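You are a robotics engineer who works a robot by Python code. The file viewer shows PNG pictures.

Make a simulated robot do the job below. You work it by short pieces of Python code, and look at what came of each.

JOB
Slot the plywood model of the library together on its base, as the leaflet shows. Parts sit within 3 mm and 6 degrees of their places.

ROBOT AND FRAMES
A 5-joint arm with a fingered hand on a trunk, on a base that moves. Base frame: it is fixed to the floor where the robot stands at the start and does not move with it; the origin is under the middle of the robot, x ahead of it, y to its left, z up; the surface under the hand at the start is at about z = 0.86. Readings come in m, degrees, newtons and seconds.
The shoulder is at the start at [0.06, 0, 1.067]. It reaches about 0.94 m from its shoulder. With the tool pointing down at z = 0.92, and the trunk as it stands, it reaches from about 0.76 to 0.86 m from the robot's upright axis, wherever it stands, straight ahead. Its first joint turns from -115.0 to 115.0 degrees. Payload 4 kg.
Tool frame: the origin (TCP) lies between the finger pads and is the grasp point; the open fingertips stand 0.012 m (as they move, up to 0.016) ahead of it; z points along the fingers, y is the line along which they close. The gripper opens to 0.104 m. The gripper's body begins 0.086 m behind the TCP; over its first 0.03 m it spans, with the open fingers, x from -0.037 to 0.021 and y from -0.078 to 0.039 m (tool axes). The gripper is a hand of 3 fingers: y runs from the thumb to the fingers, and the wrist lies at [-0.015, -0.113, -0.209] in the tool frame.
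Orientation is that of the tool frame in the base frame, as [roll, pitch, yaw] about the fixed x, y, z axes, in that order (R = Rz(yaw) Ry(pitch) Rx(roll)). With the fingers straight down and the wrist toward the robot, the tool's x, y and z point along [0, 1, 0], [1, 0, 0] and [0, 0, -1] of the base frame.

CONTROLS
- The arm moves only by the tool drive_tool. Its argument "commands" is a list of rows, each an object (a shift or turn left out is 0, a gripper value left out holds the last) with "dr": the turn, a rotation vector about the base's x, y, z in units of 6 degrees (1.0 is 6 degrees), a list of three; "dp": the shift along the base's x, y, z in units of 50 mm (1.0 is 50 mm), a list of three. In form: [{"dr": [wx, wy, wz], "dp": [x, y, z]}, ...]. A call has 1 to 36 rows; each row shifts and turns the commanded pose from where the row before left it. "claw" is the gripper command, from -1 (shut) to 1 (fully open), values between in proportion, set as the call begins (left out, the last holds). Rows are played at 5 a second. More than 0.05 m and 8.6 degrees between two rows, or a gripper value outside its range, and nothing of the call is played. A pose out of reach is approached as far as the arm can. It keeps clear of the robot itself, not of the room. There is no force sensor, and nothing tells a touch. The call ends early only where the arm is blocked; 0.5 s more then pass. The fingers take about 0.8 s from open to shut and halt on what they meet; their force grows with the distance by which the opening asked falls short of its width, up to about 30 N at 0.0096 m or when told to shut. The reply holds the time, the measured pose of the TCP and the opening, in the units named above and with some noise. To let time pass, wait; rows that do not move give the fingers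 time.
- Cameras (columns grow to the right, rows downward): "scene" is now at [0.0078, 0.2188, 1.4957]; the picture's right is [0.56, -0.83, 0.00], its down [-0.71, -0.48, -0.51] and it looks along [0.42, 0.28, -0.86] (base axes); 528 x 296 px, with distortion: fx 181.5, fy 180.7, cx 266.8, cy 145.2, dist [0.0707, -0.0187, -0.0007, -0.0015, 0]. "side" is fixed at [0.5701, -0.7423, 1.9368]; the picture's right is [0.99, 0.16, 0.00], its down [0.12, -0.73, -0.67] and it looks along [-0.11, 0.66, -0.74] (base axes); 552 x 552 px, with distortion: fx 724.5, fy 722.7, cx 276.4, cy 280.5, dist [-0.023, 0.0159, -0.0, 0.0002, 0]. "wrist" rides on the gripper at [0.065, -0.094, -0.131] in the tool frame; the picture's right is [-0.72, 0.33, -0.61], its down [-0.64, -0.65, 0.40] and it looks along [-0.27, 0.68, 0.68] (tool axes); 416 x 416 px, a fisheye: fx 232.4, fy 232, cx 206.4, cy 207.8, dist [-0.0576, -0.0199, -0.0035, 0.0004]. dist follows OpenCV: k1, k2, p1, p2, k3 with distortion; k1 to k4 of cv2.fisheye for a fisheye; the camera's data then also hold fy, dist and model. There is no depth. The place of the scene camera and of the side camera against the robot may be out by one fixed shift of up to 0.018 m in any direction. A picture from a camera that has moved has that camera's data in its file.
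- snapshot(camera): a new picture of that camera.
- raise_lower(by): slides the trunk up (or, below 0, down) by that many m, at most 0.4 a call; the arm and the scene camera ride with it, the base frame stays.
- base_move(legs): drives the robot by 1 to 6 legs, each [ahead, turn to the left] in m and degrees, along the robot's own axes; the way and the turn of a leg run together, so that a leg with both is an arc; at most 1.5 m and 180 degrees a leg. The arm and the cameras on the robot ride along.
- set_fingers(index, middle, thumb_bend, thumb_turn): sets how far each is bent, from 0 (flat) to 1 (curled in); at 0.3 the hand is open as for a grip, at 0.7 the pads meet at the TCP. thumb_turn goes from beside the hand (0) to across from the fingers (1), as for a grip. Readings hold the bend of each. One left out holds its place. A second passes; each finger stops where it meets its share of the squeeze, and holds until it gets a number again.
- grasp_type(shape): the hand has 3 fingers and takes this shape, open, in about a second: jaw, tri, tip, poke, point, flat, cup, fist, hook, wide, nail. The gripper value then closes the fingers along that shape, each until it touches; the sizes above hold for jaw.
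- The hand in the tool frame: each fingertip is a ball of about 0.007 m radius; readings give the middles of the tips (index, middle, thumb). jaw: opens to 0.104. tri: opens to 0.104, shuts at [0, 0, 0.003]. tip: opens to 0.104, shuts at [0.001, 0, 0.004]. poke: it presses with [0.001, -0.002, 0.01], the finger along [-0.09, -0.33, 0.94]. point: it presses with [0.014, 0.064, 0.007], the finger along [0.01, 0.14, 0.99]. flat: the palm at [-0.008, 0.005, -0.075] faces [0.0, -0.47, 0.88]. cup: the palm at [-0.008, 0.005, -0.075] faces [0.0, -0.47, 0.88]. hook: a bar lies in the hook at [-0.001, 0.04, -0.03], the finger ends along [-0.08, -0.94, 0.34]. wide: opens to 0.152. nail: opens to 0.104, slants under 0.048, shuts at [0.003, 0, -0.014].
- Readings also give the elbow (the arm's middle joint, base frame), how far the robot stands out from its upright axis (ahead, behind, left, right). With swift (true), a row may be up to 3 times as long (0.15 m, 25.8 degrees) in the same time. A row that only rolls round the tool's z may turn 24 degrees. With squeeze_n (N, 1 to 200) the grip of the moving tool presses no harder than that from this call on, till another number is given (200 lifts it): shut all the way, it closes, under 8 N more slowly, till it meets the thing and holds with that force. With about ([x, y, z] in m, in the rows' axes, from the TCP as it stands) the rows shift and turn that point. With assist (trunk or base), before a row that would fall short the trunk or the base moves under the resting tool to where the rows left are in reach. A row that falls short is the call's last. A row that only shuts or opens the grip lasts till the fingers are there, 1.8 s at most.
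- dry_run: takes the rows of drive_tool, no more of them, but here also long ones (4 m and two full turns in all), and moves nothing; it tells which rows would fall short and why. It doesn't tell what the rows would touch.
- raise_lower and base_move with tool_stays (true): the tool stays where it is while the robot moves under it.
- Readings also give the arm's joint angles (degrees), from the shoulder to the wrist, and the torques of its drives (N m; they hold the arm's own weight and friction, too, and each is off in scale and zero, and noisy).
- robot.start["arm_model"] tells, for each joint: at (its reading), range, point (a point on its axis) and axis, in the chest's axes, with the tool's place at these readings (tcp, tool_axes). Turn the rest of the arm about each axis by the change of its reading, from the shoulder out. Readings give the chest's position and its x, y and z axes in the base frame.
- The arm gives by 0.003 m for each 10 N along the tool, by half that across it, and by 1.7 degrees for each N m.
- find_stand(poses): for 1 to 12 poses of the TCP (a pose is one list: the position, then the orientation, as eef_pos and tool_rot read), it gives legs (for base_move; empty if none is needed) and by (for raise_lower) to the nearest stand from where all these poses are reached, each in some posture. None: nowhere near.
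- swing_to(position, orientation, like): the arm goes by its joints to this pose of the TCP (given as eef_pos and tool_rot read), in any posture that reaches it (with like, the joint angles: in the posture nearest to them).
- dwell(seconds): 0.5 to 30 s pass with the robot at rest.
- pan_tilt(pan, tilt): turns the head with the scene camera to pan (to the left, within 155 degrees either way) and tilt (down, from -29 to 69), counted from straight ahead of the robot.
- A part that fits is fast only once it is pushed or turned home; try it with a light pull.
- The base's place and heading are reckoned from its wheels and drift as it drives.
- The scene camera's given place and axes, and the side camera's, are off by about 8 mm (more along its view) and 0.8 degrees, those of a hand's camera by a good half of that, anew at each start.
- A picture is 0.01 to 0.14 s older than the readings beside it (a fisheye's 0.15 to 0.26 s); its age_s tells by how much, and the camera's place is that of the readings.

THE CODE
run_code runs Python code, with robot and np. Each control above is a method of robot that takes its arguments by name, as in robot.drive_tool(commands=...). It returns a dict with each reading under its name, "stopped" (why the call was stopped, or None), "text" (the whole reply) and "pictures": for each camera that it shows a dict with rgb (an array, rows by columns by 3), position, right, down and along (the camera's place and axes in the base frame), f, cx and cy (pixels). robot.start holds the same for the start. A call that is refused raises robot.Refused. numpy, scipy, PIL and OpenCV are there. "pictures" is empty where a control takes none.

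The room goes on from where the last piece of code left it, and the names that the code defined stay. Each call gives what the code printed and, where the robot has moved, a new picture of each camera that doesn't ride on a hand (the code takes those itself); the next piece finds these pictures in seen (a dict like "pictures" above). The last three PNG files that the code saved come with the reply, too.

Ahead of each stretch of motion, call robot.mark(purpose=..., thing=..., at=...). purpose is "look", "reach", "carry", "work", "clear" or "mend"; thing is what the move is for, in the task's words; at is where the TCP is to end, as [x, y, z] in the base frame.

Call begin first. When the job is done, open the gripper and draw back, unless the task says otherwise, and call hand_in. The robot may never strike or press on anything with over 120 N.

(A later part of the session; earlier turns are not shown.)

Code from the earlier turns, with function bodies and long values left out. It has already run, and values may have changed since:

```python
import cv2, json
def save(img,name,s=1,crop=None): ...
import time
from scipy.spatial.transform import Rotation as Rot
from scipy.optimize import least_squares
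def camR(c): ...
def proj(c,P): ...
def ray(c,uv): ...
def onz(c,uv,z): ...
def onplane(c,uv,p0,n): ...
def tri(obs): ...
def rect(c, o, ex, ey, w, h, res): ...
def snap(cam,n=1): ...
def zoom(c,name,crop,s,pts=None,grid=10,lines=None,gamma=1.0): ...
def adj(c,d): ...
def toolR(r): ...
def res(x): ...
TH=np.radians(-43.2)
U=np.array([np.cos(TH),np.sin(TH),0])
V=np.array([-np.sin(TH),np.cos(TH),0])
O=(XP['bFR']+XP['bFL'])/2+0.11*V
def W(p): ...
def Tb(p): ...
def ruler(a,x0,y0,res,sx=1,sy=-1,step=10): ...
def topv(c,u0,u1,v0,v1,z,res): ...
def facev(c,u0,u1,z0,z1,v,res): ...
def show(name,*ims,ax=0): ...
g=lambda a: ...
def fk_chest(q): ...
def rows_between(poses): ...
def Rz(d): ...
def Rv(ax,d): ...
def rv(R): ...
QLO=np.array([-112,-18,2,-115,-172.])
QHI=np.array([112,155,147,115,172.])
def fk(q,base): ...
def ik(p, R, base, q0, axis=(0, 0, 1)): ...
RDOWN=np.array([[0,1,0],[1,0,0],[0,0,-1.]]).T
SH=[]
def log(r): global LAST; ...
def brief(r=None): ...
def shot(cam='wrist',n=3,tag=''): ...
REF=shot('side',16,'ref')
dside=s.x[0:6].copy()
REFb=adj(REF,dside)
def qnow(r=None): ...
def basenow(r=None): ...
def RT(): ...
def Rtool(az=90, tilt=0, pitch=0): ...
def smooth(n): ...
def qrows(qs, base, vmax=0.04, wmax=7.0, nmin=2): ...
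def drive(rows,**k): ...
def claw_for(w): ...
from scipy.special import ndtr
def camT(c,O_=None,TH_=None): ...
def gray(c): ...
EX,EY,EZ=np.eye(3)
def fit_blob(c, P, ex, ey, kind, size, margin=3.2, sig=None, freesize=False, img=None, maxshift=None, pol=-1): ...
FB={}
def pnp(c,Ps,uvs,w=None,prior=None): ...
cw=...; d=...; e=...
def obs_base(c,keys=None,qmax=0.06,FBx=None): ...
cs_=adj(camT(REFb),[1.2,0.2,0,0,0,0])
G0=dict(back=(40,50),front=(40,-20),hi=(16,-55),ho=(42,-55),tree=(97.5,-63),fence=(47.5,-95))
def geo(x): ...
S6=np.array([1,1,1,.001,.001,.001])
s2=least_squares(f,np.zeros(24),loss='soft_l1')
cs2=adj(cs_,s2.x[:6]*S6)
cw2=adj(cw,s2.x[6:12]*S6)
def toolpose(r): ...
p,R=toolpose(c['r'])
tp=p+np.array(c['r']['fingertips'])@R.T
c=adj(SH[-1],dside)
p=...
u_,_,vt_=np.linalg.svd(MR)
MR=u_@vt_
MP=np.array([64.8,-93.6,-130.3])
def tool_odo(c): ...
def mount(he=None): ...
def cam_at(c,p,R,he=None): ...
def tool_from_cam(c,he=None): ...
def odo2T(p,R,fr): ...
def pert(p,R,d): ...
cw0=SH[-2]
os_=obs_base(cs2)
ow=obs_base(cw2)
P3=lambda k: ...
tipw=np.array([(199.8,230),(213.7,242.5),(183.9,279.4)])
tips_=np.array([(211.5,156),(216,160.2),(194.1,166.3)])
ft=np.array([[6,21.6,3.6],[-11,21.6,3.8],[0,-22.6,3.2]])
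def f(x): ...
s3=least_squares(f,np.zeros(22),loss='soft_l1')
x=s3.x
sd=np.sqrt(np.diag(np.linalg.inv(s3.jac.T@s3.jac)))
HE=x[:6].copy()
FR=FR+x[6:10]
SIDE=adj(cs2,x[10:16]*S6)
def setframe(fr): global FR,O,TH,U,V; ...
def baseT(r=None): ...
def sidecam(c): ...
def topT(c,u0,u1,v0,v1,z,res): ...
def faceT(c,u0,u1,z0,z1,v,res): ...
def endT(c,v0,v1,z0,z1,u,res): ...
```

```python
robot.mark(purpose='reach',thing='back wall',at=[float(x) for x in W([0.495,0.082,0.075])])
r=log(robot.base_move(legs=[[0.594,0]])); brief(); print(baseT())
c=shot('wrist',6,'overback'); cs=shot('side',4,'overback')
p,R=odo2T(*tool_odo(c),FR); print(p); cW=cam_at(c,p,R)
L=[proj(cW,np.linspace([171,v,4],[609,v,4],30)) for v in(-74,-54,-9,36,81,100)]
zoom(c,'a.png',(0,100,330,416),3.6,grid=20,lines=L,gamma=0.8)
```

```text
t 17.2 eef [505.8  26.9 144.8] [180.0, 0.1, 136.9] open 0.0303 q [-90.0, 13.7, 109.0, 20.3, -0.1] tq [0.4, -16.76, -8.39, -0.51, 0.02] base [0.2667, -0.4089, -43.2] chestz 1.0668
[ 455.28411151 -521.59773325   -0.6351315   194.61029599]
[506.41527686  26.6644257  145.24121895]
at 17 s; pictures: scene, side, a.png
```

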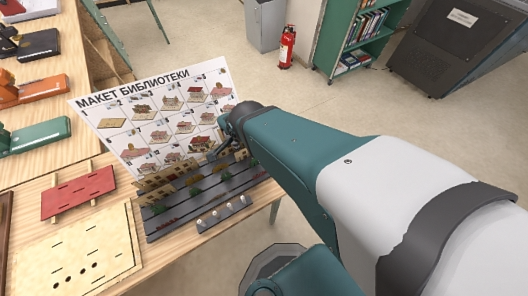

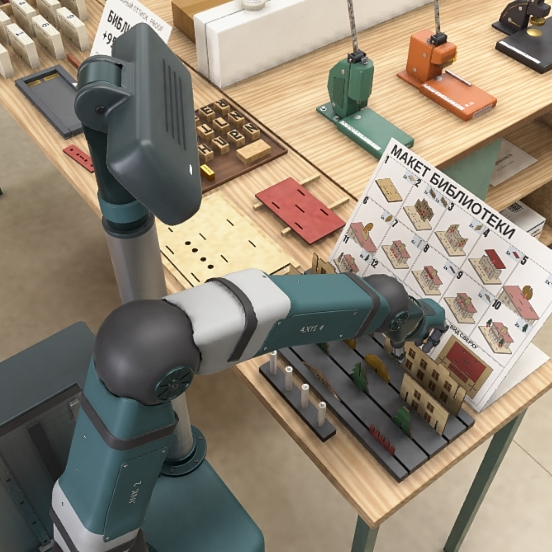

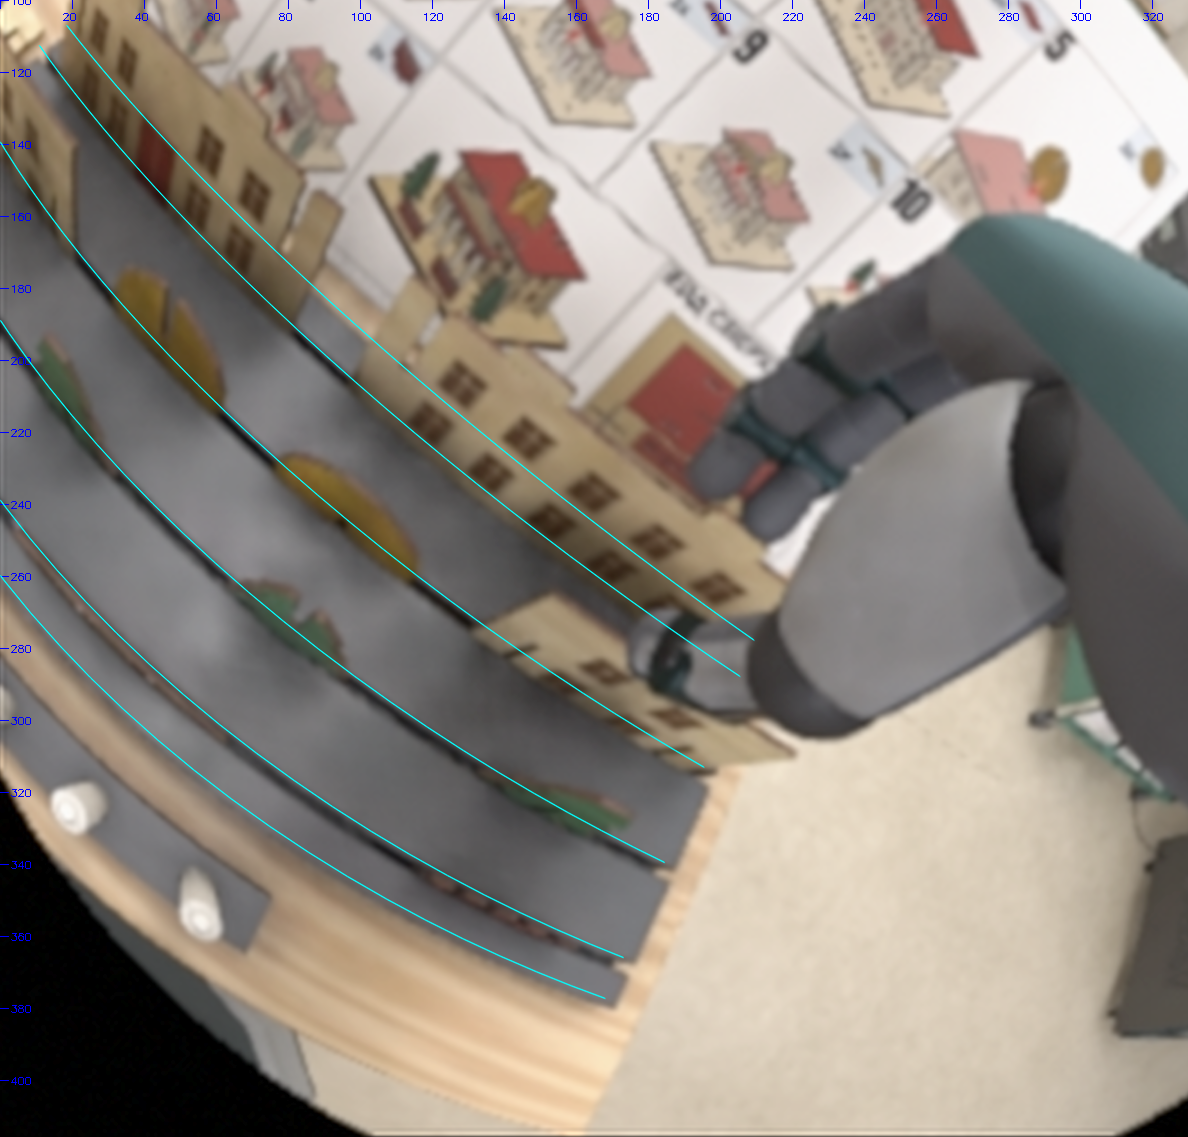

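```python
from scipy.ndimage import map_coordinates, gaussian_filter1d
def handmask():
    m=np.zeros((416,416),np.uint8)
    cv2.fillPoly(m,[np.array([(416,190),(395,205),(340,178),(285,156),(266,158),(258,172),(228,182),(216,196),(200,208),(188,228),(190,244),(204,254),(212,262),(186,264),(172,272),(170,288),(182,299),(200,304),(226,310),(250,304),(296,276),(300,292),(318,318),(340,334),(344,366),(370,386),(416,386)],np.int32)],1)
    Y,X=np.mgrid[:416,:416]; m[np.hypot(X-206.4,Y-207.8)>226]=1
    return m>0
HM=handmask()
def rgbf(c):
    if '_f' not in c or c.get('_fid')!=id(c['rgb']): c['_f']=c['rgb'].astype(np.float32); c['_fid']=id(c['rgb'])
    return c['_f']
def samples(c,A,B,step=3.0):
    A=np.asarray(A,float);B=np.asarray(B,float)
    t=np.linspace(0,1,200); P=A+(B-A)*t[:,None]; uv=proj(c,P)
    ok=uv[:,0]>-900; d=np.r_[0,np.cumsum(np.where(ok[1:]&ok[:-1],np.linalg.norm(np.diff(uv,axis=0),axis=1),0))]
    if d[-1]<1: return np.zeros((0,3)),np.zeros((0,2)),np.zeros((0,2))
    n=max(1,int(d[-1]/step)); tt=np.interp((np.arange(n)+.5)/n*d[-1],d+np.arange(200)*1e-9,t)
    P=A+(B-A)*tt[:,None]; uv=proj(c,P); T=proj(c,P+(B-A)/np.linalg.norm(B-A)*0.2)-uv; T/=np.linalg.norm(T,axis=1)[:,None]+1e-12
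    H,W_=c['rgb'].shape[:2]
    ok=(uv[:,0]>5)&(uv[:,1]>5)&(uv[:,0]<W_-6)&(uv[:,1]<H-6)
    P,uv,T=P[ok],uv[ok],T[ok]
    if c['model']=='fisheye':
        m=c.get('mask',HM); ok=~m[np.round(uv[:,1]).astype(int),np.round(uv[:,0]).astype(int)]; P,uv,T=P[ok],uv[ok],T[ok]
    return P,uv,T
def profiles(c,uv,N,T,half):
    s_=np.arange(-half,half+1e-6,0.25); F=rgbf(c); out=0
    for t in(-1,0,1):
        q=uv[:,None,:]+s_[None,:,None]*N[:,None,:]+t*T[:,None,:]
        out=out+cv2.remap(F,q[...,0].astype(np.float32),q[...,1].astype(np.float32),cv2.INTER_CUBIC,borderMode=cv2.BORDER_REPLICATE)/3
    return s_,out
def peak(s_,y,lim):
    y2=np.where(abs(s_)<=lim,y,-1e9); i=np.clip(np.argmax(y2,1),1,len(s_)-2); k=np.arange(len(i))
    a,b,c_=y[k,i-1],y[k,i],y[k,i+1]; ok=(b>=a)&(b>=c_)
    return s_[i]+0.25*np.clip((a-c_)/(2*(a-2*b+c_)-1e-9),-.5,.5),b,ok,i
def sat(x): return (x.max(-1)-x.min(-1))/(x.max(-1)+1)
def find(c,A,B,kind,lim=3,side=None,step=3.0,thr=None,wvec=None,test=None):
    # kind 'ridge' (dark line) or 'edge'; side: 3D direction that the normal points to; wvec: colour weights whose rise along the normal is sought
    P,uv,T=samples(c,A,B,step)
    if len(P)==0: return P,uv,uv,np.zeros(0)
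    N=np.c_[-T[:,1],T[:,0]]
    if side is not None: N=N*np.sign(((proj(c,P+0.3*np.asarray(side,float))-uv)*N).sum(1))[:,None]
    s_,pr=profiles(c,uv,N,T,lim+6); k=np.arange(len(P))
    if kind=='ridge':
        y=gaussian_filter1d(pr@np.array([.3,.5,.2]),4.5,axis=1,order=2)*16; off,st_,ok,i=peak(s_,y,lim); ok&=st_>(thr or 3)
    else:
        d=gaussian_filter1d(pr,2.4,axis=1,order=1)*4
        y=np.linalg.norm(d,axis=2)/1.73 if wvec is None else d@np.asarray(wvec,float)
        off,st_,ok,i=peak(s_,y,lim); ok&=st_>(thr or 4)
    if test is not None: ok&=test(pr[k,np.clip(i-15,0,len(s_)-1)],pr[k,i],pr[k,np.clip(i+15,0,len(s_)-1)])
    return P[ok],(uv+N*off[:,None])[ok],N[ok],st_[ok]
RK=dict(z=4.,v0=-54.,pitch=45.,uL=171.,uR=609.,vF=-74.,vB=101.,yaw=0.)
isgrey=lambda x:(sat(x)<0.16)&(x.max(-1)<185)&(x.max(-1)>40)
iswood=lambda x:(x[...,0]-x[...,2]>25)&(x[...,0]>95)
def rackpt(rk,P):
    P=np.array(P,float); P[...,1]+=np.radians(rk['yaw'])*(P[...,0]-390); return P
def rack_lines(rk):
    z=rk['z']; L={}
    for i in range(4): v=rk['v0']+i*rk['pitch']; L['g%d'%i]=((rk['uL']+4,v,z),(rk['uR']-4,v,z),'ridge',None)
    L['F']=((rk['uL']+4,rk['vF'],z),(rk['uR']-4,rk['vF'],z),'edge',-EY)
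    L['B']=((rk['uL']+4,rk['vB'],z),(rk['uR']-4,rk['vB'],z),'edge',EY)
    for i in range(3):
        v=rk['v0']+i*rk['pitch']
        L['L%d'%i]=((rk['uL'],v+6,z),(rk['uL'],v+39,z),'edge',-EX); L['R%d'%i]=((rk['uR'],v+6,z),(rk['uR'],v+39,z),'edge',EX)
    return {k:(rackpt(rk,a),rackpt(rk,b),kd,sd) for k,(a,b,kd,sd) in L.items()}
def obs_rack(c,lim=3,rk=None):
    out=[]
    for k,(A,B,kd,sd) in rack_lines(rk or RK).items():
        if kd=='ridge':
            P,m,N,st_=find(c,A,B,kd,lim,test=lambda a,b,d:isgrey(a)&isgrey(d)&(b.max(-1)-b.min(-1)<14)&(abs(a.mean(-1)-d.mean(-1))<22)&(b.mean(-1)<0.72*a.mean(-1)),thr=2.5)
        else:
            face=(np.asarray(c['position'])-A)@sd
            if face>60: P,m,N,st_=find(c,A,B,kd,lim,side=sd,wvec=[-.33,-.33,-.33],test=lambda a,b,d:isgrey(a)&(b.max(-1)-b.min(-1)<22),thr=5)
            elif face<-8: P,m,N,st_=find(c,A,B,kd,lim,side=sd,wvec=[.7,.3,0],test=lambda a,b,d:isgrey(a)&iswood(d),thr=6)
            else: continue
        if len(P)>=3: out.append((k,(P-A)@(B-A)/((B-A)@(B-A)),P,m,N))
    return out
def edge_res(c,obs): return np.concatenate([((proj(c,P)-m)*N).sum(1) for k,t,P,m,N in obs]) if obs else np.zeros(0)
def drawobs(c,obs,name,crop=(0,0,416,416),s=3,lines=None):
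    return zoom(c,name,crop,s,pts=np.concatenate([o[3] for o in obs]),grid=0,gamma=0.8,lines=lines)
def loc_rack(c,fr=None,lims=(6,3,2),prior=(6,6,1.5,.12,.12,.5)):
    p0,R0=odo2T(*tool_odo(c),FR if fr is None else fr); x=np.zeros(6)
    for lim in lims:
        ob=obs_rack(cam_at(c,*pert(p0,R0,x)),lim)
        s_=least_squares(lambda x:np.r_[edge_res(cam_at(c,*pert(p0,R0,x)),ob)/0.6,x/prior],x,loss='soft_l1'); x=s_.x
    return pert(p0,R0,x),x,ob
WV=[x for x in SH if x['cam']=='wrist' and x['tag'] in('start','overback')]
for i,c in enumerate(WV):
    (p,R),x,ob=loc_rack(c); cW=cam_at(c,p,R); print(c['tag'],np.round(p,1),np.round(x,2),edge_res(cW,ob).std(),[(o[0],len(o[1]),round(float(edge_res(cW,[o]).mean()),2)) for o in ob])
    drawobs(c,ob,'ab'[i]+'.png',(0,100,300,416),3)
cS=sidecam(REF); ob=obs_rack(cS,2); print([(o[0],len(o[1]),round(float(edge_res(cS,[o]).mean()),2)) for o in ob]); drawobs(cS,ob,'c.png',(230,260,490,490),4)
```

```text
start [386.3   4.3 145.5] [ 0.01  8.05 -1.28  0.02  0.01  0.32] 0.5150628805297127 [('g0', 19, -0.09), ('g1', 36, -0.1), ('g2', 14, 0.21), ('g3', 6, 0.1), ('F', 54, 0.03), ('B', 6, 0.35)]
overback [502.2  30.1 141.6] [-4.25  3.44 -3.68  0.2  -0.06  0.04] 0.7182529480081281 [('g0', 39, 0.03), ('g1', 42, 0.25), ('g2', 19, 0.05), ('g3', 7, -0.16), ('F', 55, -0.6), ('B', 7, 0.48), ('R0', 7, 0.12), ('R1', 7, -0.14)]
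[('g0', 36, 0.07), ('g1', 48, 0.08), ('g2', 14, 0.16), ('g3', 8, 0.2), ('F', 76, 0.29), ('B', 10, 0.04), ('L0', 5, -0.77), ('R0', 6, 0.2), ('L1', 4, -0.78), ('R1', 6, 0.26), ('R2', 5, 0.28)]
at 17 s; pictures: a.png, b.png, c.png
```

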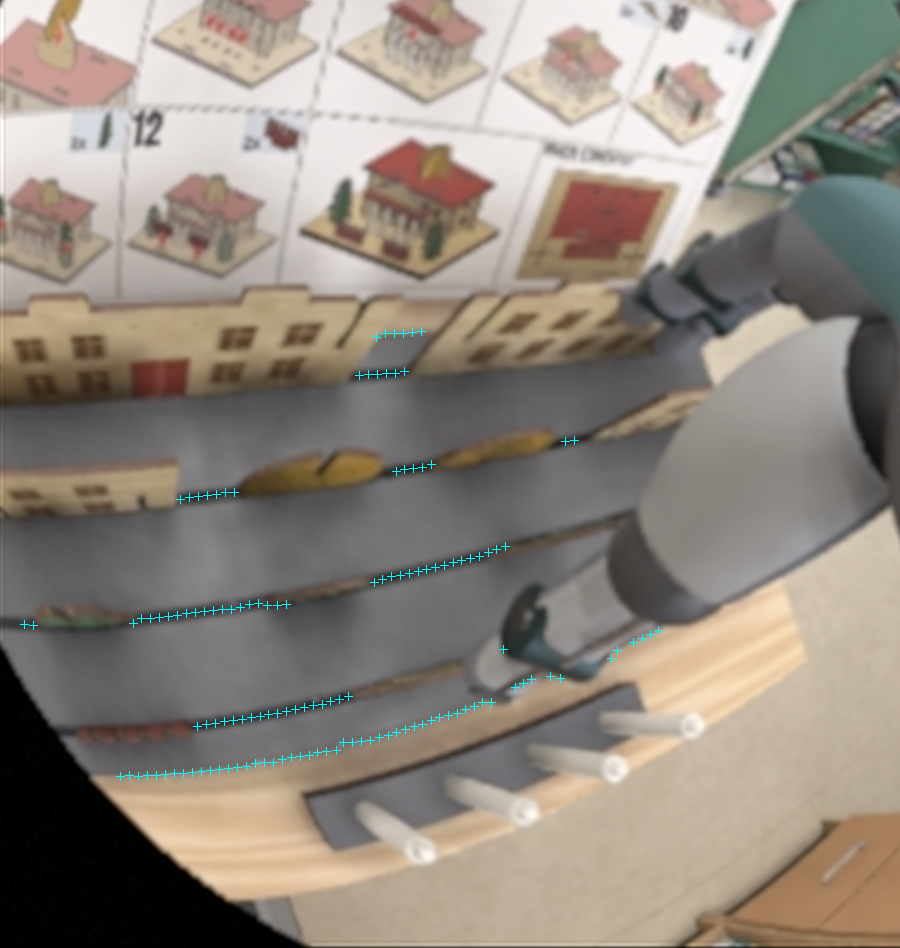

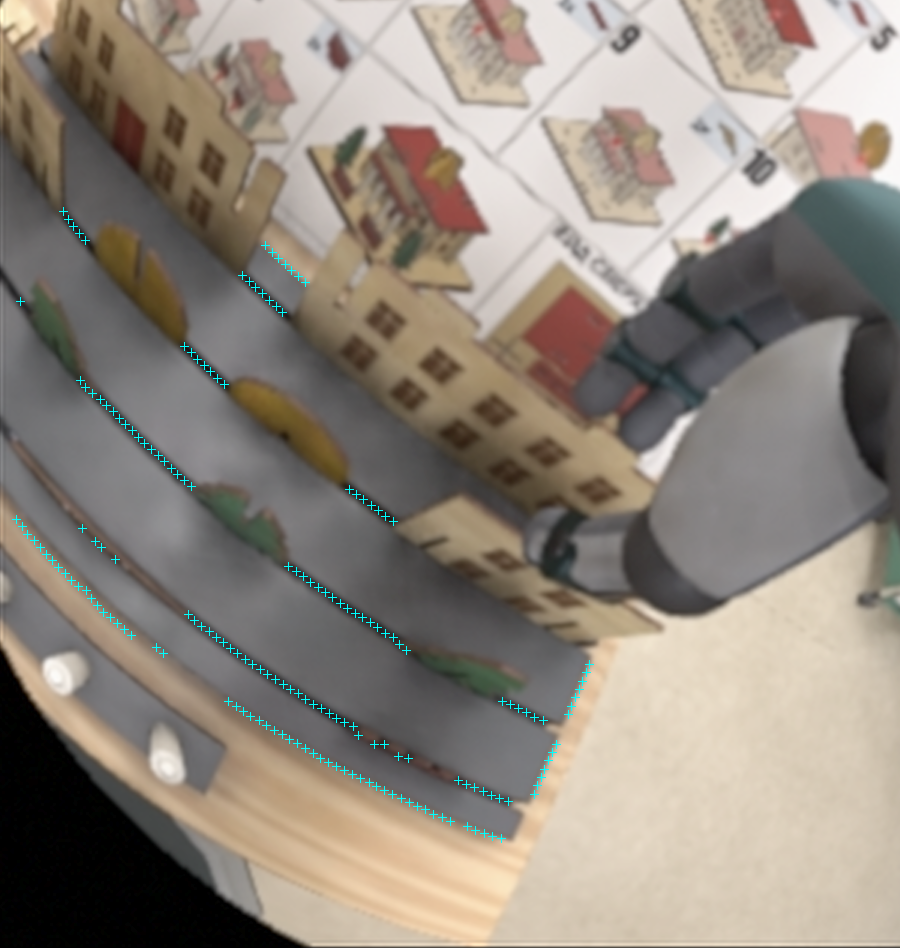

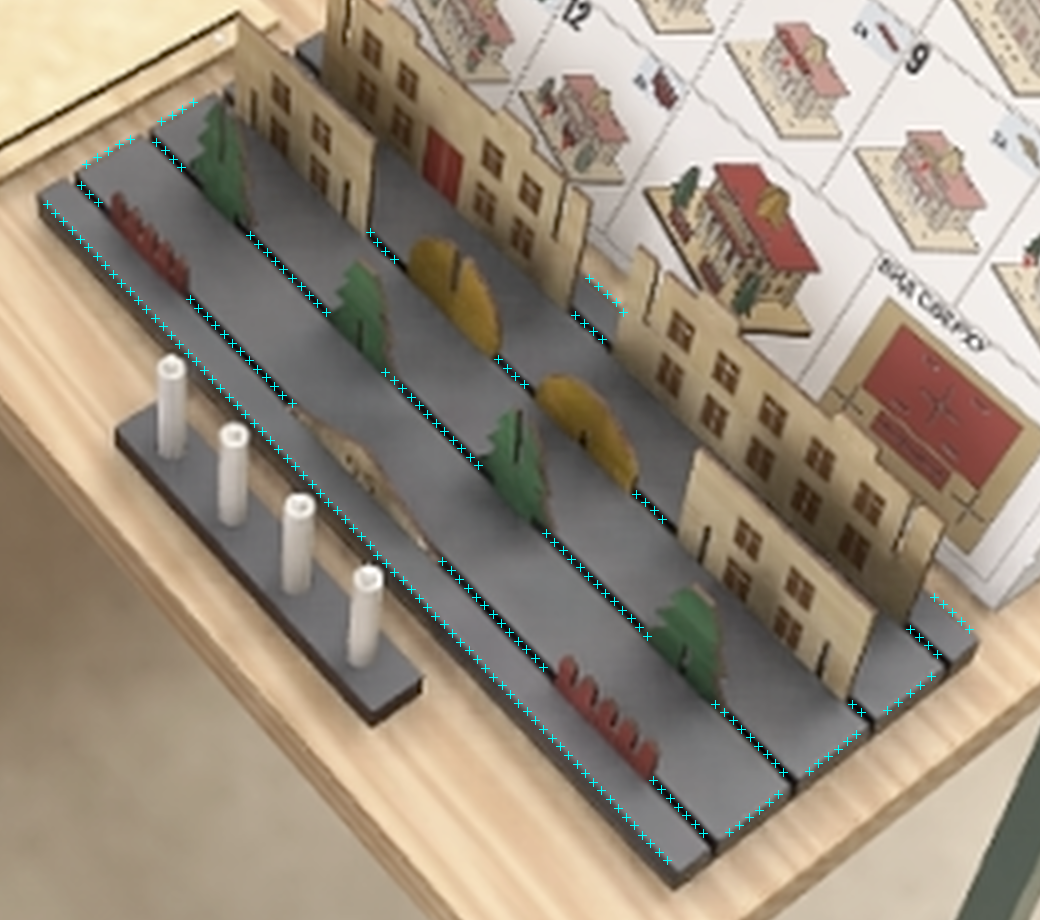

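```python
def obs_rack(c,lim=3,rk=None):
    out=[]
    for k,(A,B,kd,sd) in rack_lines(rk or RK).items():
        if kd=='ridge':
            P,m,N,st_=find(c,A,B,kd,lim,test=lambda a,b,d:isgrey(a)&isgrey(d)&(b.max(-1)-b.min(-1)<9)&(abs(a.mean(-1)-d.mean(-1))<22)&(b.mean(-1)<0.72*a.mean(-1)),thr=2.5)
        else:
            dd=np.asarray(c['position'])-A; face=dd@sd/dd[2]
            if face>0.4: P,m,N,st_=find(c,A,B,kd,lim,side=sd,wvec=[-.33,-.33,-.33],test=lambda a,b,d:isgrey(a)&(b.max(-1)-b.min(-1)<22),thr=5)
            elif face<-0.08: P,m,N,st_=find(c,A,B,kd,lim,side=sd,wvec=[.7,.3,0],test=lambda a,b,d:isgrey(a)&iswood(d),thr=6)
            else: continue
        if len(P)>=3: out.append((k,(P-A)@(B-A)/((B-A)@(B-A)),P,m,N))
    return out
WIN={'back':[(x,z) for x in(-56,-28,0,28,56) for z in(22.5,55.5)],'front':[(x,z) for x in(-57,-31,31,57) for z in(22.5,55.5)],'side':[(x,z) for x in(-15,15) for z in(22.5,55.5)]}
def masked(c,uv,r=7):
    if c['model']!='fisheye': return False
    m=c.get('mask',HM); x,y=int(round(uv[0])),int(round(uv[1]))
    if min(x,y)<0 or max(x,y)>415: return True
    return m[max(0,y-r):y+r+1,max(0,x-r):x+r+1].any()
def obs_win(c,p,R,kind,qmax=0.16,maxshift=7):
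    # part frame: x along the plate, y through it, z up, origin at the middle of the body's lower edge
    sy=np.sign((np.asarray(c['position'])-p)@R[:,1]); out={}
    for i,(x,z) in enumerate(WIN[kind]):
        q=np.array([x,1.5*sy,z]); P=p+R@q
        if masked(c,proj(c,P)): continue
        o=fit_blob(c,P,R[:,0],R[:,2],'rect',(13,20),margin=2.6 if c['model']=='fisheye' else 1.8,sig=0.85 if c['model']=='fisheye' else 0.4,maxshift=maxshift)
        if o and o['q']<qmax: o['q_']=q; out[i]=o
    return out
PP={'back':np.array([494.5,81,2.]),'front':np.array([285,81,2.])}
views={}
for c in WV:
    (p,R),x,ob=loc_rack(c); views[c['tag']]=cam_at(c,p,R); print(c['tag'],np.round(x,2))
views['side']=sidecam(REF)
for t,c in views.items():
    for k in PP:
        o=obs_win(c,PP[k],np.eye(3),k,qmax=0.3); print(t,k,{i:(np.round(v['d'],1).tolist(),round(v['q'],2)) for i,v in o.items()})
```

```text
start [ 0.    8.05 -1.34  0.02  0.    0.35]
overback [-6.25  3.14 -0.44  0.03  0.03  0.36]
start back {0: ([3.2, 1.2], np.float64(0.13)), 1: ([1.2, 2.1], np.float64(0.07)), 2: ([3.4, 2.4], np.float64(0.1)), 3: ([0.3, 2.0], np.float64(0.08))}
start front {3: ([6.8, 1.0], np.float64(0.09)), 4: ([3.7, 1.1], np.float64(0.12)), 5: ([3.2, 1.2], np.float64(0.09)), 6: ([3.6, 1.8], np.float64(0.11)), 7: ([2.5, 1.6], np.float64(0.09))}
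overback back {0: ([-0.0, 1.0], np.float64(0.11)), 1: ([-0.2, -0.0], np.float64(0.08)), 2: ([-0.5, 0.7], np.float64(0.1)), 3: ([-0.7, -0.1], np.float64(0.08)), 4: ([-0.7, 0.8], np.float64(0.12)), 5: ([-1.0, 0.0], np.float64(0.1)), 6: ([-1.0, 1.3], np.float64(0.14))}
overback front {0: ([2.0, 1.2], np.float64(0.16)), 1: ([3.8, -0.6], np.float64(0.08)), 2: ([2.1, 1.1], np.float64(0.21)), 3: ([3.4, -0.4], np.float64(0.06)), 4: ([-0.6, 0.7], np.float64(0.15)), 5: ([0.3, -0.5], np.float64(0.07)), 6: ([-0.9, 0.7], np.float64(0.14)), 7: ([-0.2, -0.2], np.float64(0.07))}
side back {0: ([0.7, 1.1], np.float64(0.17)), 1: ([1.5, 0.5], np.float64(0.16)), 2: ([0.5, 1.0], np.float64(0.18)), 3: ([1.4, 0.6], np.float64(0.18)), 4: ([0.4, 1.0], np.float64(0.16)), 5: ([1.3, 0.7], np.float64(0.18)), 6: ([0.5, 1.2], np.float64(0.22)), 7: ([1.4, 0.9], np.float64(0.15)), 8: ([0.9, 1.3], np.float64(0.2)), 9: ([1.5, 1.0], np.float64(0.17))}
side front {0: ([1.8, 0.6], np.float64(0.25)), 1: ([2.5, 0.5], np.float64(0.12)), 2: ([1.5, 1.5], np.float64(0.23)), 3: ([2.5, 0.7], np.float64(0.12)), 4: ([-1.1, 1.3], np.float64(0.19)), 5: ([0.5, 0.4], np.float64(0.12)), 6: ([-0.9, 1.6], np.float64(0.18)), 7: ([0.3, 0.3], np.float64(0.14))}
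at 17 s; pictures: none, as the robot has not moved
```

```python
WIN['front']=[(x,z) for x in(-56,-30,30,56) for z in(23,55.5)]
WIN['back']=[(x,z) for x in(-56,-28,0,28,56) for z in(23,55.5)]
PP['front'][0]=286.3
class Par:
    def __init__(s): s.x0=[]; s.sig=[]; s.ix={}
    def add(s,k,v,sig):
        v=np.atleast_1d(np.array(v,float)); n=len(s.x0); s.ix[k]=slice(n,n+len(v)); s.x0+=list(v); s.sig+=list(np.broadcast_to(sig,v.shape))
    def solve(s,fun,start=None,**k):
        x0=np.array(s.x0); sig=np.array(s.sig,float)
        get=lambda y:{k:(x0+y*sig)[i] for k,i in s.ix.items()}
        def f(y):
            r=fun(get(y)); r=np.sign(r)*np.sqrt(4*(np.sqrt(1+r*r)-1)/2); return np.r_[r,y]
        y0=np.zeros(len(x0))
        if start:
            for kk,v in start.items():
                if kk in s.ix: y0[s.ix[kk]]=(v-x0[s.ix[kk]])/sig[s.ix[kk]]
        o=least_squares(f,y0,x_scale='jac',diff_step=None,**k); sd=np.sqrt(np.diag(np.linalg.inv(o.jac.T@o.jac)))*sig
        s.sd={k:sd[i] for k,i in s.ix.items()}; s.rms=np.sqrt(np.mean(o.fun**2)); return get(o.x)
RKK=['z','v0','pitch','uL','uR','vF','vB','yaw']
def rack_res(c,ob,rk):
    L=rack_lines(rk); r=[]
    for k,t,P,m,N in ob:
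        A,B=L[k][:2]; r.append(((proj(c,A+(B-A)*t[:,None])-m)*N).sum(1)/(0.5 if k[0]=='g' else 1.0))
    return np.concatenate(r) if r else np.zeros(0)
def Rpart(r3): return Rot.from_rotvec(np.radians(r3)).as_matrix()
def win_res(c,o,p,R,dz=(0,0)):
    if not o: return np.zeros(0)
    q=np.array([v['q_']+[0,0,dz[i%2]] for i,v in o.items()])
    return ((proj(c,p+q@R.T)-[v['uv'] for v in o.values()])/0.25).ravel()
cst,cov=WV; cob=cw0
(p,R),x,_=loc_rack(cst); views['start']=cam_at(cst,p+[3,0,0],R)
views['overbase']=cam_at(cob,*odo2T(*tool_odo(cob),FR))
OB={t:dict(rack=obs_rack(c,2.5),win={k:obs_win(c,PP[k],np.eye(3),k,qmax=0.22 if t=='side' else 0.145) for k in PP} if t!='overbase' else {}) for t,c in views.items()}
OB['side']['base']=obs_base(views['side']); OB['overbase']['base']=obs_base(views['overbase'])
print({t:[(o[0],len(o[1])) for o in v['rack']] for t,v in OB.items()})
side0=camT(dict(REF),O,TH)
pr=Par(); pr.add('he',np.zeros(6),[3,3,3,.3,.3,.3]); pr.add('side',np.zeros(6),[12,12,12,10,10,10]); pr.add('fr',FR,[10,10,5,1])
pr.add('d_start',[0,0,0],[5,5,.5]); pr.add('d_overback',[0,0,0],[5,5,.4]); pr.add('tipz',0,3)
for t in('start','overbase','overback'): pr.add('n_'+t,np.zeros(6),[.5,.5,.5,.07,.07,.07])
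pr.add('rk',[RK[k] for k in RKK],[4,3,.3,3,3,3,3,.3]); pr.add('dz',0,1)
for k in PP: pr.add(k,np.r_[PP[k][[0,2]],0,0],[3,3,.5,1.5])
def wallpose(P,k):
    rk=dict(zip(RKK,P['rk'])); u,z,dv,lean=P[k]; return rackpt(rk,[u,rk['v0']+3*rk['pitch']+dv,z]),Rpart([lean,0,rk['yaw']])
def allcams(P):
    C={'side':adj(side0,P['side']*S6)}; TP={}
    for t,c in(('start',cst),('overbase',cob),('overback',cov)):
        fr=P['fr'].copy(); p,R=odo2T(*tool_odo(c),fr)
        if t!='overbase': d=P['d_'+t]; p,R=pert(p,R,np.array([d[0],d[1],0,0,0,d[2]]))
        TP[t]=pert(p,R,P['n_'+t]); C[t]=cam_at(c,*TP[t],P['he'])
    return C,TP
def fun(P):
    C,TP=allcams(P); rk=dict(zip(RKK,P['rk'])); r=[]
    for t,o in OB.items():
        r.append(rack_res(C[t],o['rack'],rk))
        for k,w in o['win'].items(): r.append(win_res(C[t],w,*wallpose(P,k),(P['dz'][0],0)))
        if 'base' in o: r.append(((proj(C[t],[P3(k) for k in o['base']])-[v['uv'] for v in o['base'].values()])/0.1).ravel())
    p,R=TP['overbase']; f2=ft+[0,0,P['tipz'][0]]
    r+=[((proj(C['overbase'],p+f2@R.T)-tipw)/0.8).ravel(),((proj(C['side'],p+f2@R.T)-tips_)/0.5).ravel()]
    return np.concatenate(r)
t=time.time(); Pz=pr.solve(fun,start={'he':HE}); print(time.time()-t,pr.rms)
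for k in Pz: print(k,np.round(Pz[k],2),np.round(pr.sd[k],2))
C,TP=allcams(Pz)
for t in TP: print(t,np.round(TP[t][0],1),np.round(rv(TP[t][1]@(Rz(90)@RDOWN).T),2))
for k in PP: print(k,wallpose(Pz,k)[0])
```

```text
{'start': [('g0', 18), ('g1', 33), ('g2', 13), ('g3', 5), ('F', 57), ('B', 6)], 'overback': [('g0', 27), ('g1', 41), ('g2', 16), ('g3', 7), ('B', 8), ('R0', 6), ('R1', 6)], 'side': [('g0', 34), ('g1', 46), ('g2', 13), ('g3', 8), ('F', 76), ('B', 10), ('L0', 5), ('L1', 4)], 'overbase': [('g0', 14), ('g1', 14), ('g3', 3), ('B', 5), ('L0', 5), ('L1', 5), ('L2', 5)]}
3.300856828689575 0.4256404621504743
he [ 0.02 -1.3  -4.25 -0.15  0.3   0.16] [0.63 0.7  1.98 0.11 0.1  0.22]
side [ 4.74  9.31  0.16 -0.   -3.98 12.44] [1.9  2.43 2.42 1.91 1.63 1.02]
fr [281.61 284.84 868.88 -42.69] [0.77 0.71 2.01 0.23]
d_start [-5.03  5.47  0.23] [1.1  2.01 0.13]
d_overback [-5.56  0.51  0.29] [0.9  2.4  0.12]
tipz [3.08] [1.99]
n_start [-0.05  0.05 -0.28  0.01 -0.    0.  ] [0.5  0.5  0.39 0.07 0.07 0.07]
n_overbase [ 0.11 -0.06 -0.11 -0.01 -0.02 -0.02] [0.49 0.5  0.43 0.07 0.07 0.07]
n_overback [-0.06  0.01  0.43  0.01  0.04  0.01] [0.5  0.5  0.39 0.07 0.07 0.07]
rk [ 5.3600e+00 -5.5010e+01  4.5120e+01  1.6991e+02  6.0911e+02 -7.4700e+01
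  9.9820e+01 -2.0000e-02] [0.46 0.35 0.08 0.58 0.79 0.38 0.56 0.06]
dz [1.51] [0.31]
back [ 4.9476e+02  3.0000e-02  1.8000e-01 -1.7600e+00] [0.51 0.64 0.34 0.42]
front [ 2.8508e+02  4.9000e-01  6.0000e-02 -1.5600e+00] [0.58 0.75 0.36 0.44]
start [381.5   3.  149.8] [  0.07   0.23 -46.86]
overbase [-89.7  29.5 148.9] [-0.1  -0.16 -0.55]
overback [501.   28.8 149. ] [-0.03 -0.07 -0.18]
back [4.94756779e+02 8.04915032e+01 3.04864756e-02]
front [285.07726168  80.44427161   0.49204129]
at 17 s; pictures: none, as the robot has not moved
```

```python
HE=Pz['he'].copy(); SIDE=C['side']; RK=dict(zip(RKK,Pz['rk'])); FR0=Pz['fr'].copy()
for k in WIN: WIN[k]=[(x,24.5 if z<30 else z) for x,z in WIN[k]]
def fix_frame(c,p,R):
    # make odometry agree with the seen tool pose (shift and yaw only)
    po,Ro=tool_odo(c); yaw=rv(Ro@R.T@Rz(-FR[3]))[2]+FR[3]
    o=po-Rz(yaw)@p; o[2]=FR[2]+0.3*(o[2]-FR[2]); setframe([o[0],o[1],o[2],yaw])
setframe(FR0); fix_frame(cov,*TP['overback']); print(FR)
CUR=[TP['overback'][0].copy(),TP['overback'][1].copy()]
def RtT(az=90,tilt=0,pitch=0): return Rz(az)@RDOWN@Rv([0,1,0],-tilt)@Rv([1,0,0],pitch)
def fkT(q,b):
    p,R=fk_chest(q); B=Rz(b[2]); return B@p*1000+np.array([b[0],b[1],b[3]]),B@R
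def state():
    # joints and base (table frame) that give the present tool pose
    q0=qnow(); b0=baseT(); p,R=CUR
    def f(x):
        p1,R1=fkT(q0+x[:5],b0+x[5:]); return np.r_[(p1-p)/0.02,rv(R1@R.T)/0.01,x[:5]/0.1,x[5:]/[2,2,0.2,1]]
    x=least_squares(f,np.zeros(9)).x; return q0+x[:5],b0+x[5:]
def ikT(p,R,b,q0,axis=(0,0,1)):
    return ik(np.asarray(p,float)/1000,R,(b[0]/1000,b[1]/1000,b[2],b[3]/1000),q0,axis)
def rowsT(poses):
    B=Rz(FR[3]); return rows_between([(B@p/1000,B@R) for p,R in poses])
def plan(wps,axis=(0,0,1),vmax=38,wmax=6.5,blend=12,nmin=1,st0=None,ease=0.6):
    # wps: list of (position, R or None[, speed in mm a row]); corners are rounded; the turn the five joints cannot give goes about axis
    q,b=st0 or state(); p0,R0=fkT(q,b); Ps=[p0]; Rs=[R0]; vs=[]
    for w in wps:
        Ps.append(np.asarray(w[0],float)); Rs.append(Rs[-1] if w[1] is None else w[1]); vs.append(w[2] if len(w)>2 else vmax)
    T=[0]
    for i in range(len(vs)): T.append(T[-1]+max(1e-4,np.linalg.norm(Ps[i+1]-Ps[i])/vs[i],np.linalg.norm(rv(Rs[i+1]@Rs[i].T))/wmax))
    T=np.array(T); Ps=np.array(Ps)
    from scipy.spatial.transform import Slerp
    sl=Slerp(T,Rot.from_matrix(Rs))
    def pos(t):
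        p=np.array([np.interp(t,T,Ps[:,k]) for k in range(3)])
        for i in range(1,len(T)-1):
            a=Ps[i]-Ps[i-1]; b_=Ps[i+1]-Ps[i]; la=np.linalg.norm(a)+1e-9; lb=np.linalg.norm(b_)+1e-9; r=min(blend,la/2,lb/2)
            t0=T[i]-r/la*(T[i]-T[i-1]); t1=T[i]+r/lb*(T[i+1]-T[i])
            if t0<t<t1 and r>0.5:
                s=0.5*(t-t0)/(T[i]-t0) if t<T[i] else 0.5+0.5*(t-T[i])/(t1-T[i])
                p=(1-s)**2*(Ps[i]-a/la*r)+2*s*(1-s)*Ps[i]+s*s*(Ps[i]+b_/lb*r)
        return p
    n=max(nmin,int(np.ceil(T[-1]*(1+ease/2)-1e-6)))
    while True:
        t=np.arange(1,n+1)/n; ts=np.clip(((1-ease)*t+ease*t*t*(3-2*t))*T[-1],0,T[-1]); poses=[(p0,R0)]; qq=q; qs=[]
        for x in ts:
            qq,d,e=ikT(pos(x),sl(x).as_matrix(),b,qq,axis)
            assert e<0.05 and (qq>=QLO).all() and (qq<=QHI).all(),('ik',pos(x),qq,e)
            poses.append(fkT(qq,b)); qs.append(qq)
        rows=rowsT(poses)
        if max(np.linalg.norm(r['dp']) for r in rows)<0.97 and max(np.linalg.norm(r['dr']) for r in rows)<1.38: break
        n+=1
    return dict(rows=rows,end=poses[-1],q=qq,left=d,poses=poses,b=b,qs=qs)
def run(pl,quiet=False,**k):
    global CUR
    rows=pl['rows']
    for i in range(0,len(rows),36): r=drive(rows[i:i+36],**k)
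    CUR=[pl['end'][0].copy(),pl['end'][1].copy()]
    if not quiet:
        print('aim',np.round(CUR[0],1),'left %.2f'%pl['left'],'rows',len(rows)); brief()
    if 'short' in r['text']: print(r['text'])
    return r
def mark(purpose,thing,at): robot.mark(purpose=purpose,thing=thing,at=[round(float(x),4) for x in W(np.asarray(at,float)/1000)])
print(state())
pl=plan([([496,72,135],RtT()),([494.8,82.5,108],RtT())]); print(pl['left'],pl['q'])
r=run(pl,claw=claw_for(0.02))
c=shot('wrist',4,'aboveback')
def see_rack(c,upd=True,**k):
    global CUR
    (p,R),x,ob=loc_rack(c,**k); print('seen',np.round(p,1),'turn',np.round(rv(R@RtT().T),2),'corr',np.round(x,2),'n',[(o[0],len(o[1])) for o in ob])
    c['pose']=(p,R)
    if upd: fix_frame(c,p,R); CUR=[p.copy(),R.copy()]
    return cam_at(c,p,R)
cW=see_rack(c)
o=obs_win(cW,*wallpose(Pz,'back'),'back'); print({i:np.round(v['d'],1).tolist() for i,v in o.items()})
zoom(c,'a.png',(40,100,300,380),4,grid=20,gamma=0.8)
```

```text
[287.05920153 282.69078771 868.75655708 -42.98723311]
(array([-89.97978425,  13.72602433, 109.01560162,  20.30216508,
        -0.11517476]), array([ 4.53419321e+02, -5.19505280e+02, -2.50426546e-01,  1.97759974e+02]))
0.326593790459421 [-9.05829754e+01  2.49397796e+01  1.00022210e+02  1.80495060e+01
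  4.46954822e-03]
aim [494.8  82.5 108. ] left 0.33 rows 3
t 18.2 eef [494.6  81.1 107.7] [-179.7, 0.1, 137.3] open 0.0224 q [-90.5, 25.0, 99.9, 18.4, -0.1] tq [-0.09, -20.91, -7.92, -0.58, 0.12] base [0.2665, -0.4088, -43.2] chestz 1.0668
seen [495.1  82.2 107.6] turn [-0.26 -0.16  0.24] corr [-0.64  0.62 -0.25  0.   -0.05 -0.07] n [('g0', 28), ('g1', 38), ('g2', 16), ('g3', 9), ('F', 48), ('B', 9), ('R0', 7), ('R1', 7), ('R2', 4)]
{1: [1.0, -1.3], 2: [0.9, -1.2], 3: [0.9, -1.4], 4: [1.1, -1.4]}
at 18 s; pictures: scene, side, a.png
```

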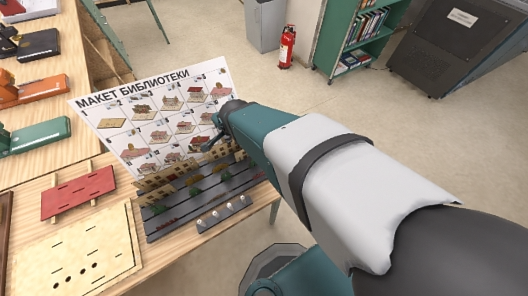

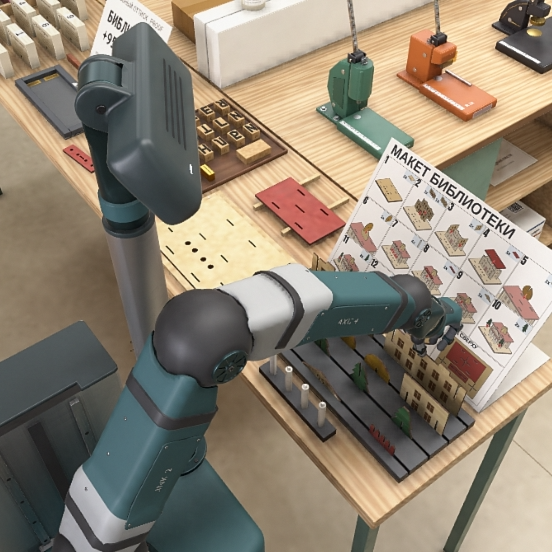

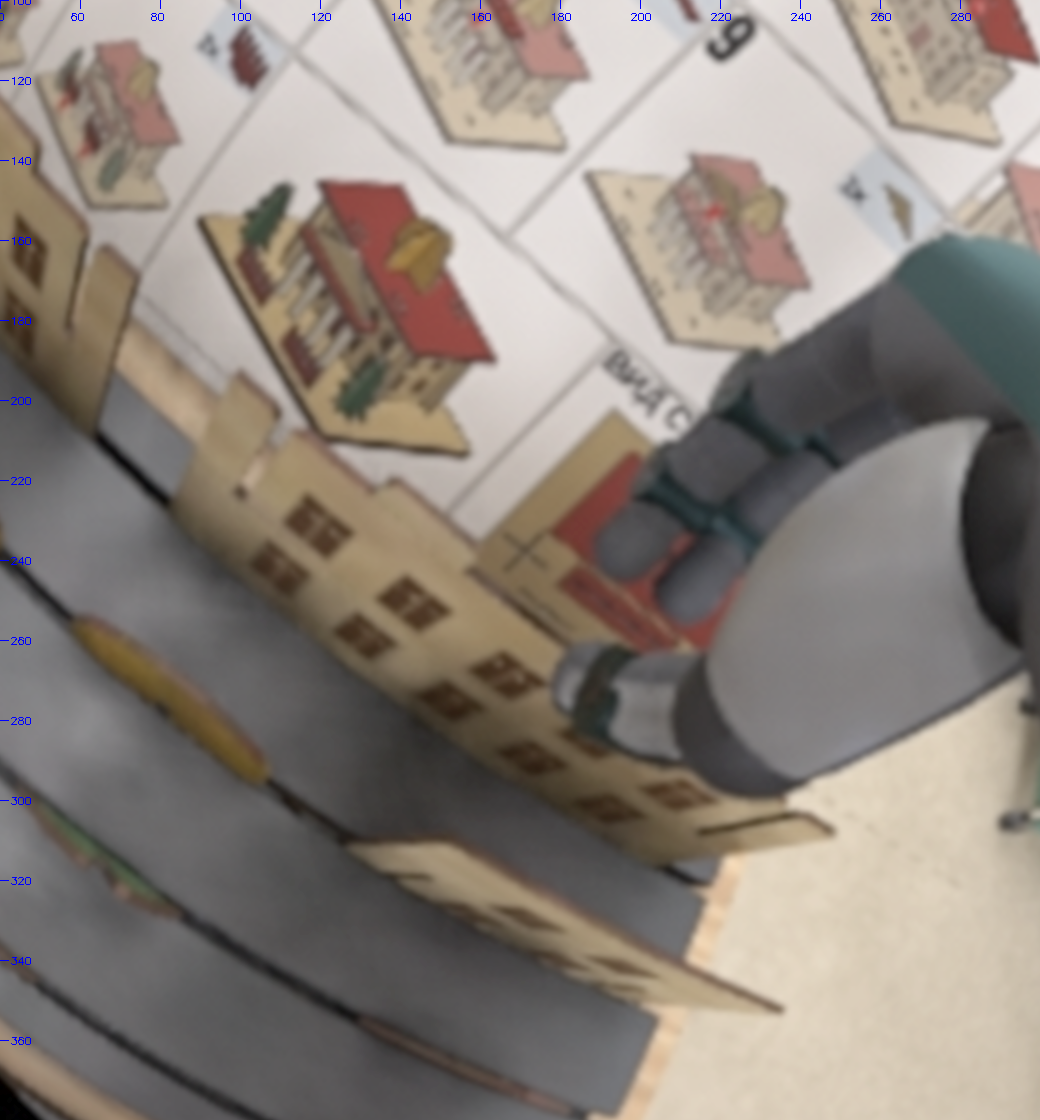

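```python
pl=plan([([495,82.5,74.5],RtT(),25)]); r=run(pl)
c=shot('wrist',2,'pregrip')
r=drive([dict(dp=[0,0,0])],claw=-1); brief(); print(r['fingertips'],r['bend'])
c=shot('wrist',4,'gripback'); cW=see_rack(c,upd=False)
o=obs_win(cW,*wallpose(Pz,'back'),'back'); print({i:np.round(v['d'],1).tolist() for i,v in o.items()})
show('a.png',zoom(SH[-2],None,(70,150,280,380),3,grid=20,gamma=0.8),zoom(c,None,(70,150,280,380),3,grid=20,gamma=0.8),ax=1)
cs=shot('side',3,'gripback'); zoom(cs,'b.png',(370,290,490,430),7,gamma=0.8)
```

```text
aim [495.   82.5  74.5] left 0.04 rows 2
t 19.0 eef [494.1  82.7  74.3] [179.5, 0.0, 137.3] open 0.019 q [-90.6, 27.7, 102.1, 12.7, 0.1] tq [0.32, -20.98, -7.51, -0.71, 0.02] base [0.2665, -0.4088, -43.2] chestz 1.0668
t 20.3 eef [494.2  82.7  74.4] [179.5, 0.0, 137.3] open 0.0001 q [-90.6, 27.7, 102.1, 12.7, 0.1] tq [-0.14, -20.52, -7.97, -0.62, 0.08] base [0.2666, -0.4088, -43.2] chestz 1.0668
[[0.0049, 0.0051, 0.0047], [-0.0107, 0.006, 0.0025], [-0.0001, -0.006, 0.0032]] [0.69, 0.7, 0.7, 1.0]
seen [494.7  83.5  74.1] turn [ 0.51 -0.01  0.26] corr [ 0.53  0.22  0.6  -0.01 -0.03  0.01] n [('g0', 29), ('g1', 31), ('g2', 10), ('g3', 10), ('F', 25), ('B', 10), ('R0', 6), ('R1', 8), ('R2', 3)]
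{1: [0.9, -1.7], 2: [0.9, -1.4], 3: [0.9, -1.6]}
at 20 s; pictures: scene, side, a.png, b.png
```

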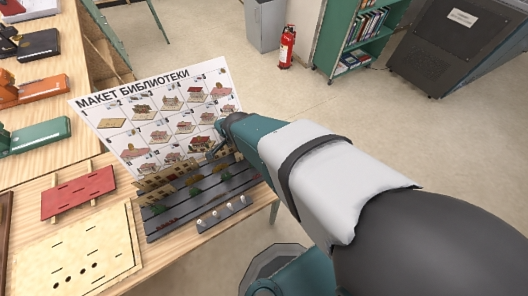

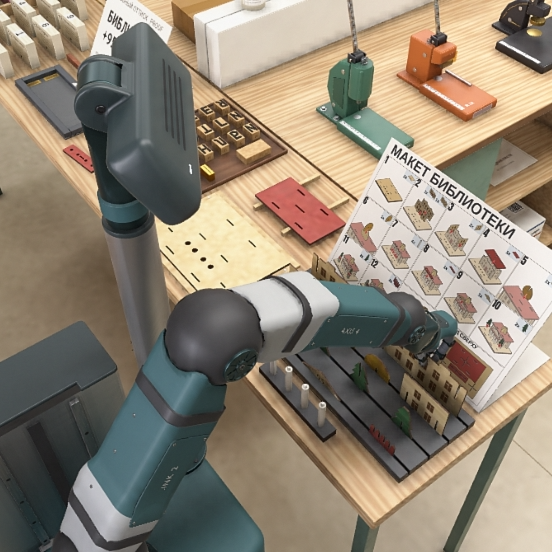

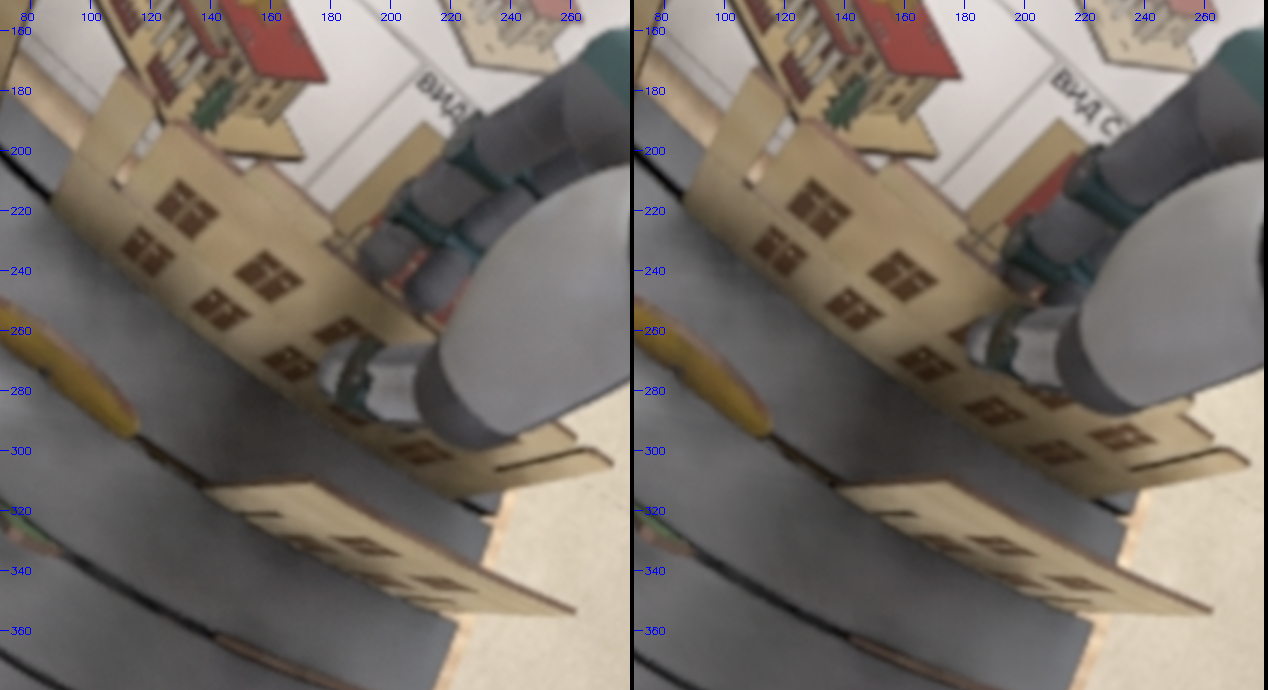

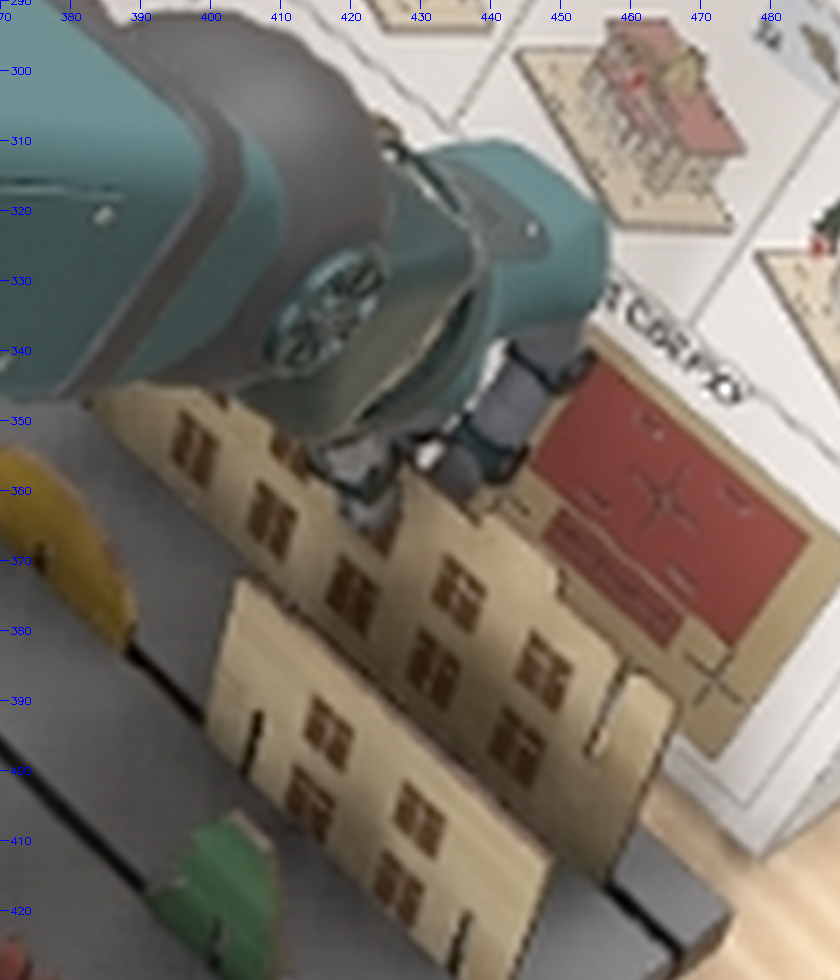

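```python
mark('carry','back wall',[0,50,73])
pl=plan([([495,82.5,95],RtT(),14),([495,80,135],RtT()),([495,50,180],RtT())],blend=20); r=run(pl); print(r['fingertips'])
c=shot('wrist',6,'liftback'); zoom(c,'a.png',(60,150,300,360),5,grid=20,gamma=0.8)
cs=shot('side',4,'liftback'); zoom(cs,'b.png',(360,240,500,400),7,gamma=0.8)
```

```text
aim [495.  50. 180.] left 0.05 rows 6
t 22.0 eef [495.4  49.7 180.4] [179.7, -0.1, 137.2] open 0.0001 q [-90.5, 14.7, 102.4, 25.7, 0.2] tq [-0.11, -17.56, -9.16, -0.52, 0.08] base [0.2665, -0.4088, -43.2] chestz 1.0668
[[0.006, 0.0049, 0.0043], [-0.0104, 0.0064, 0.0026], [-0.0001, -0.006, 0.0032]]
at 22 s; pictures: scene, side, a.png, b.png
```

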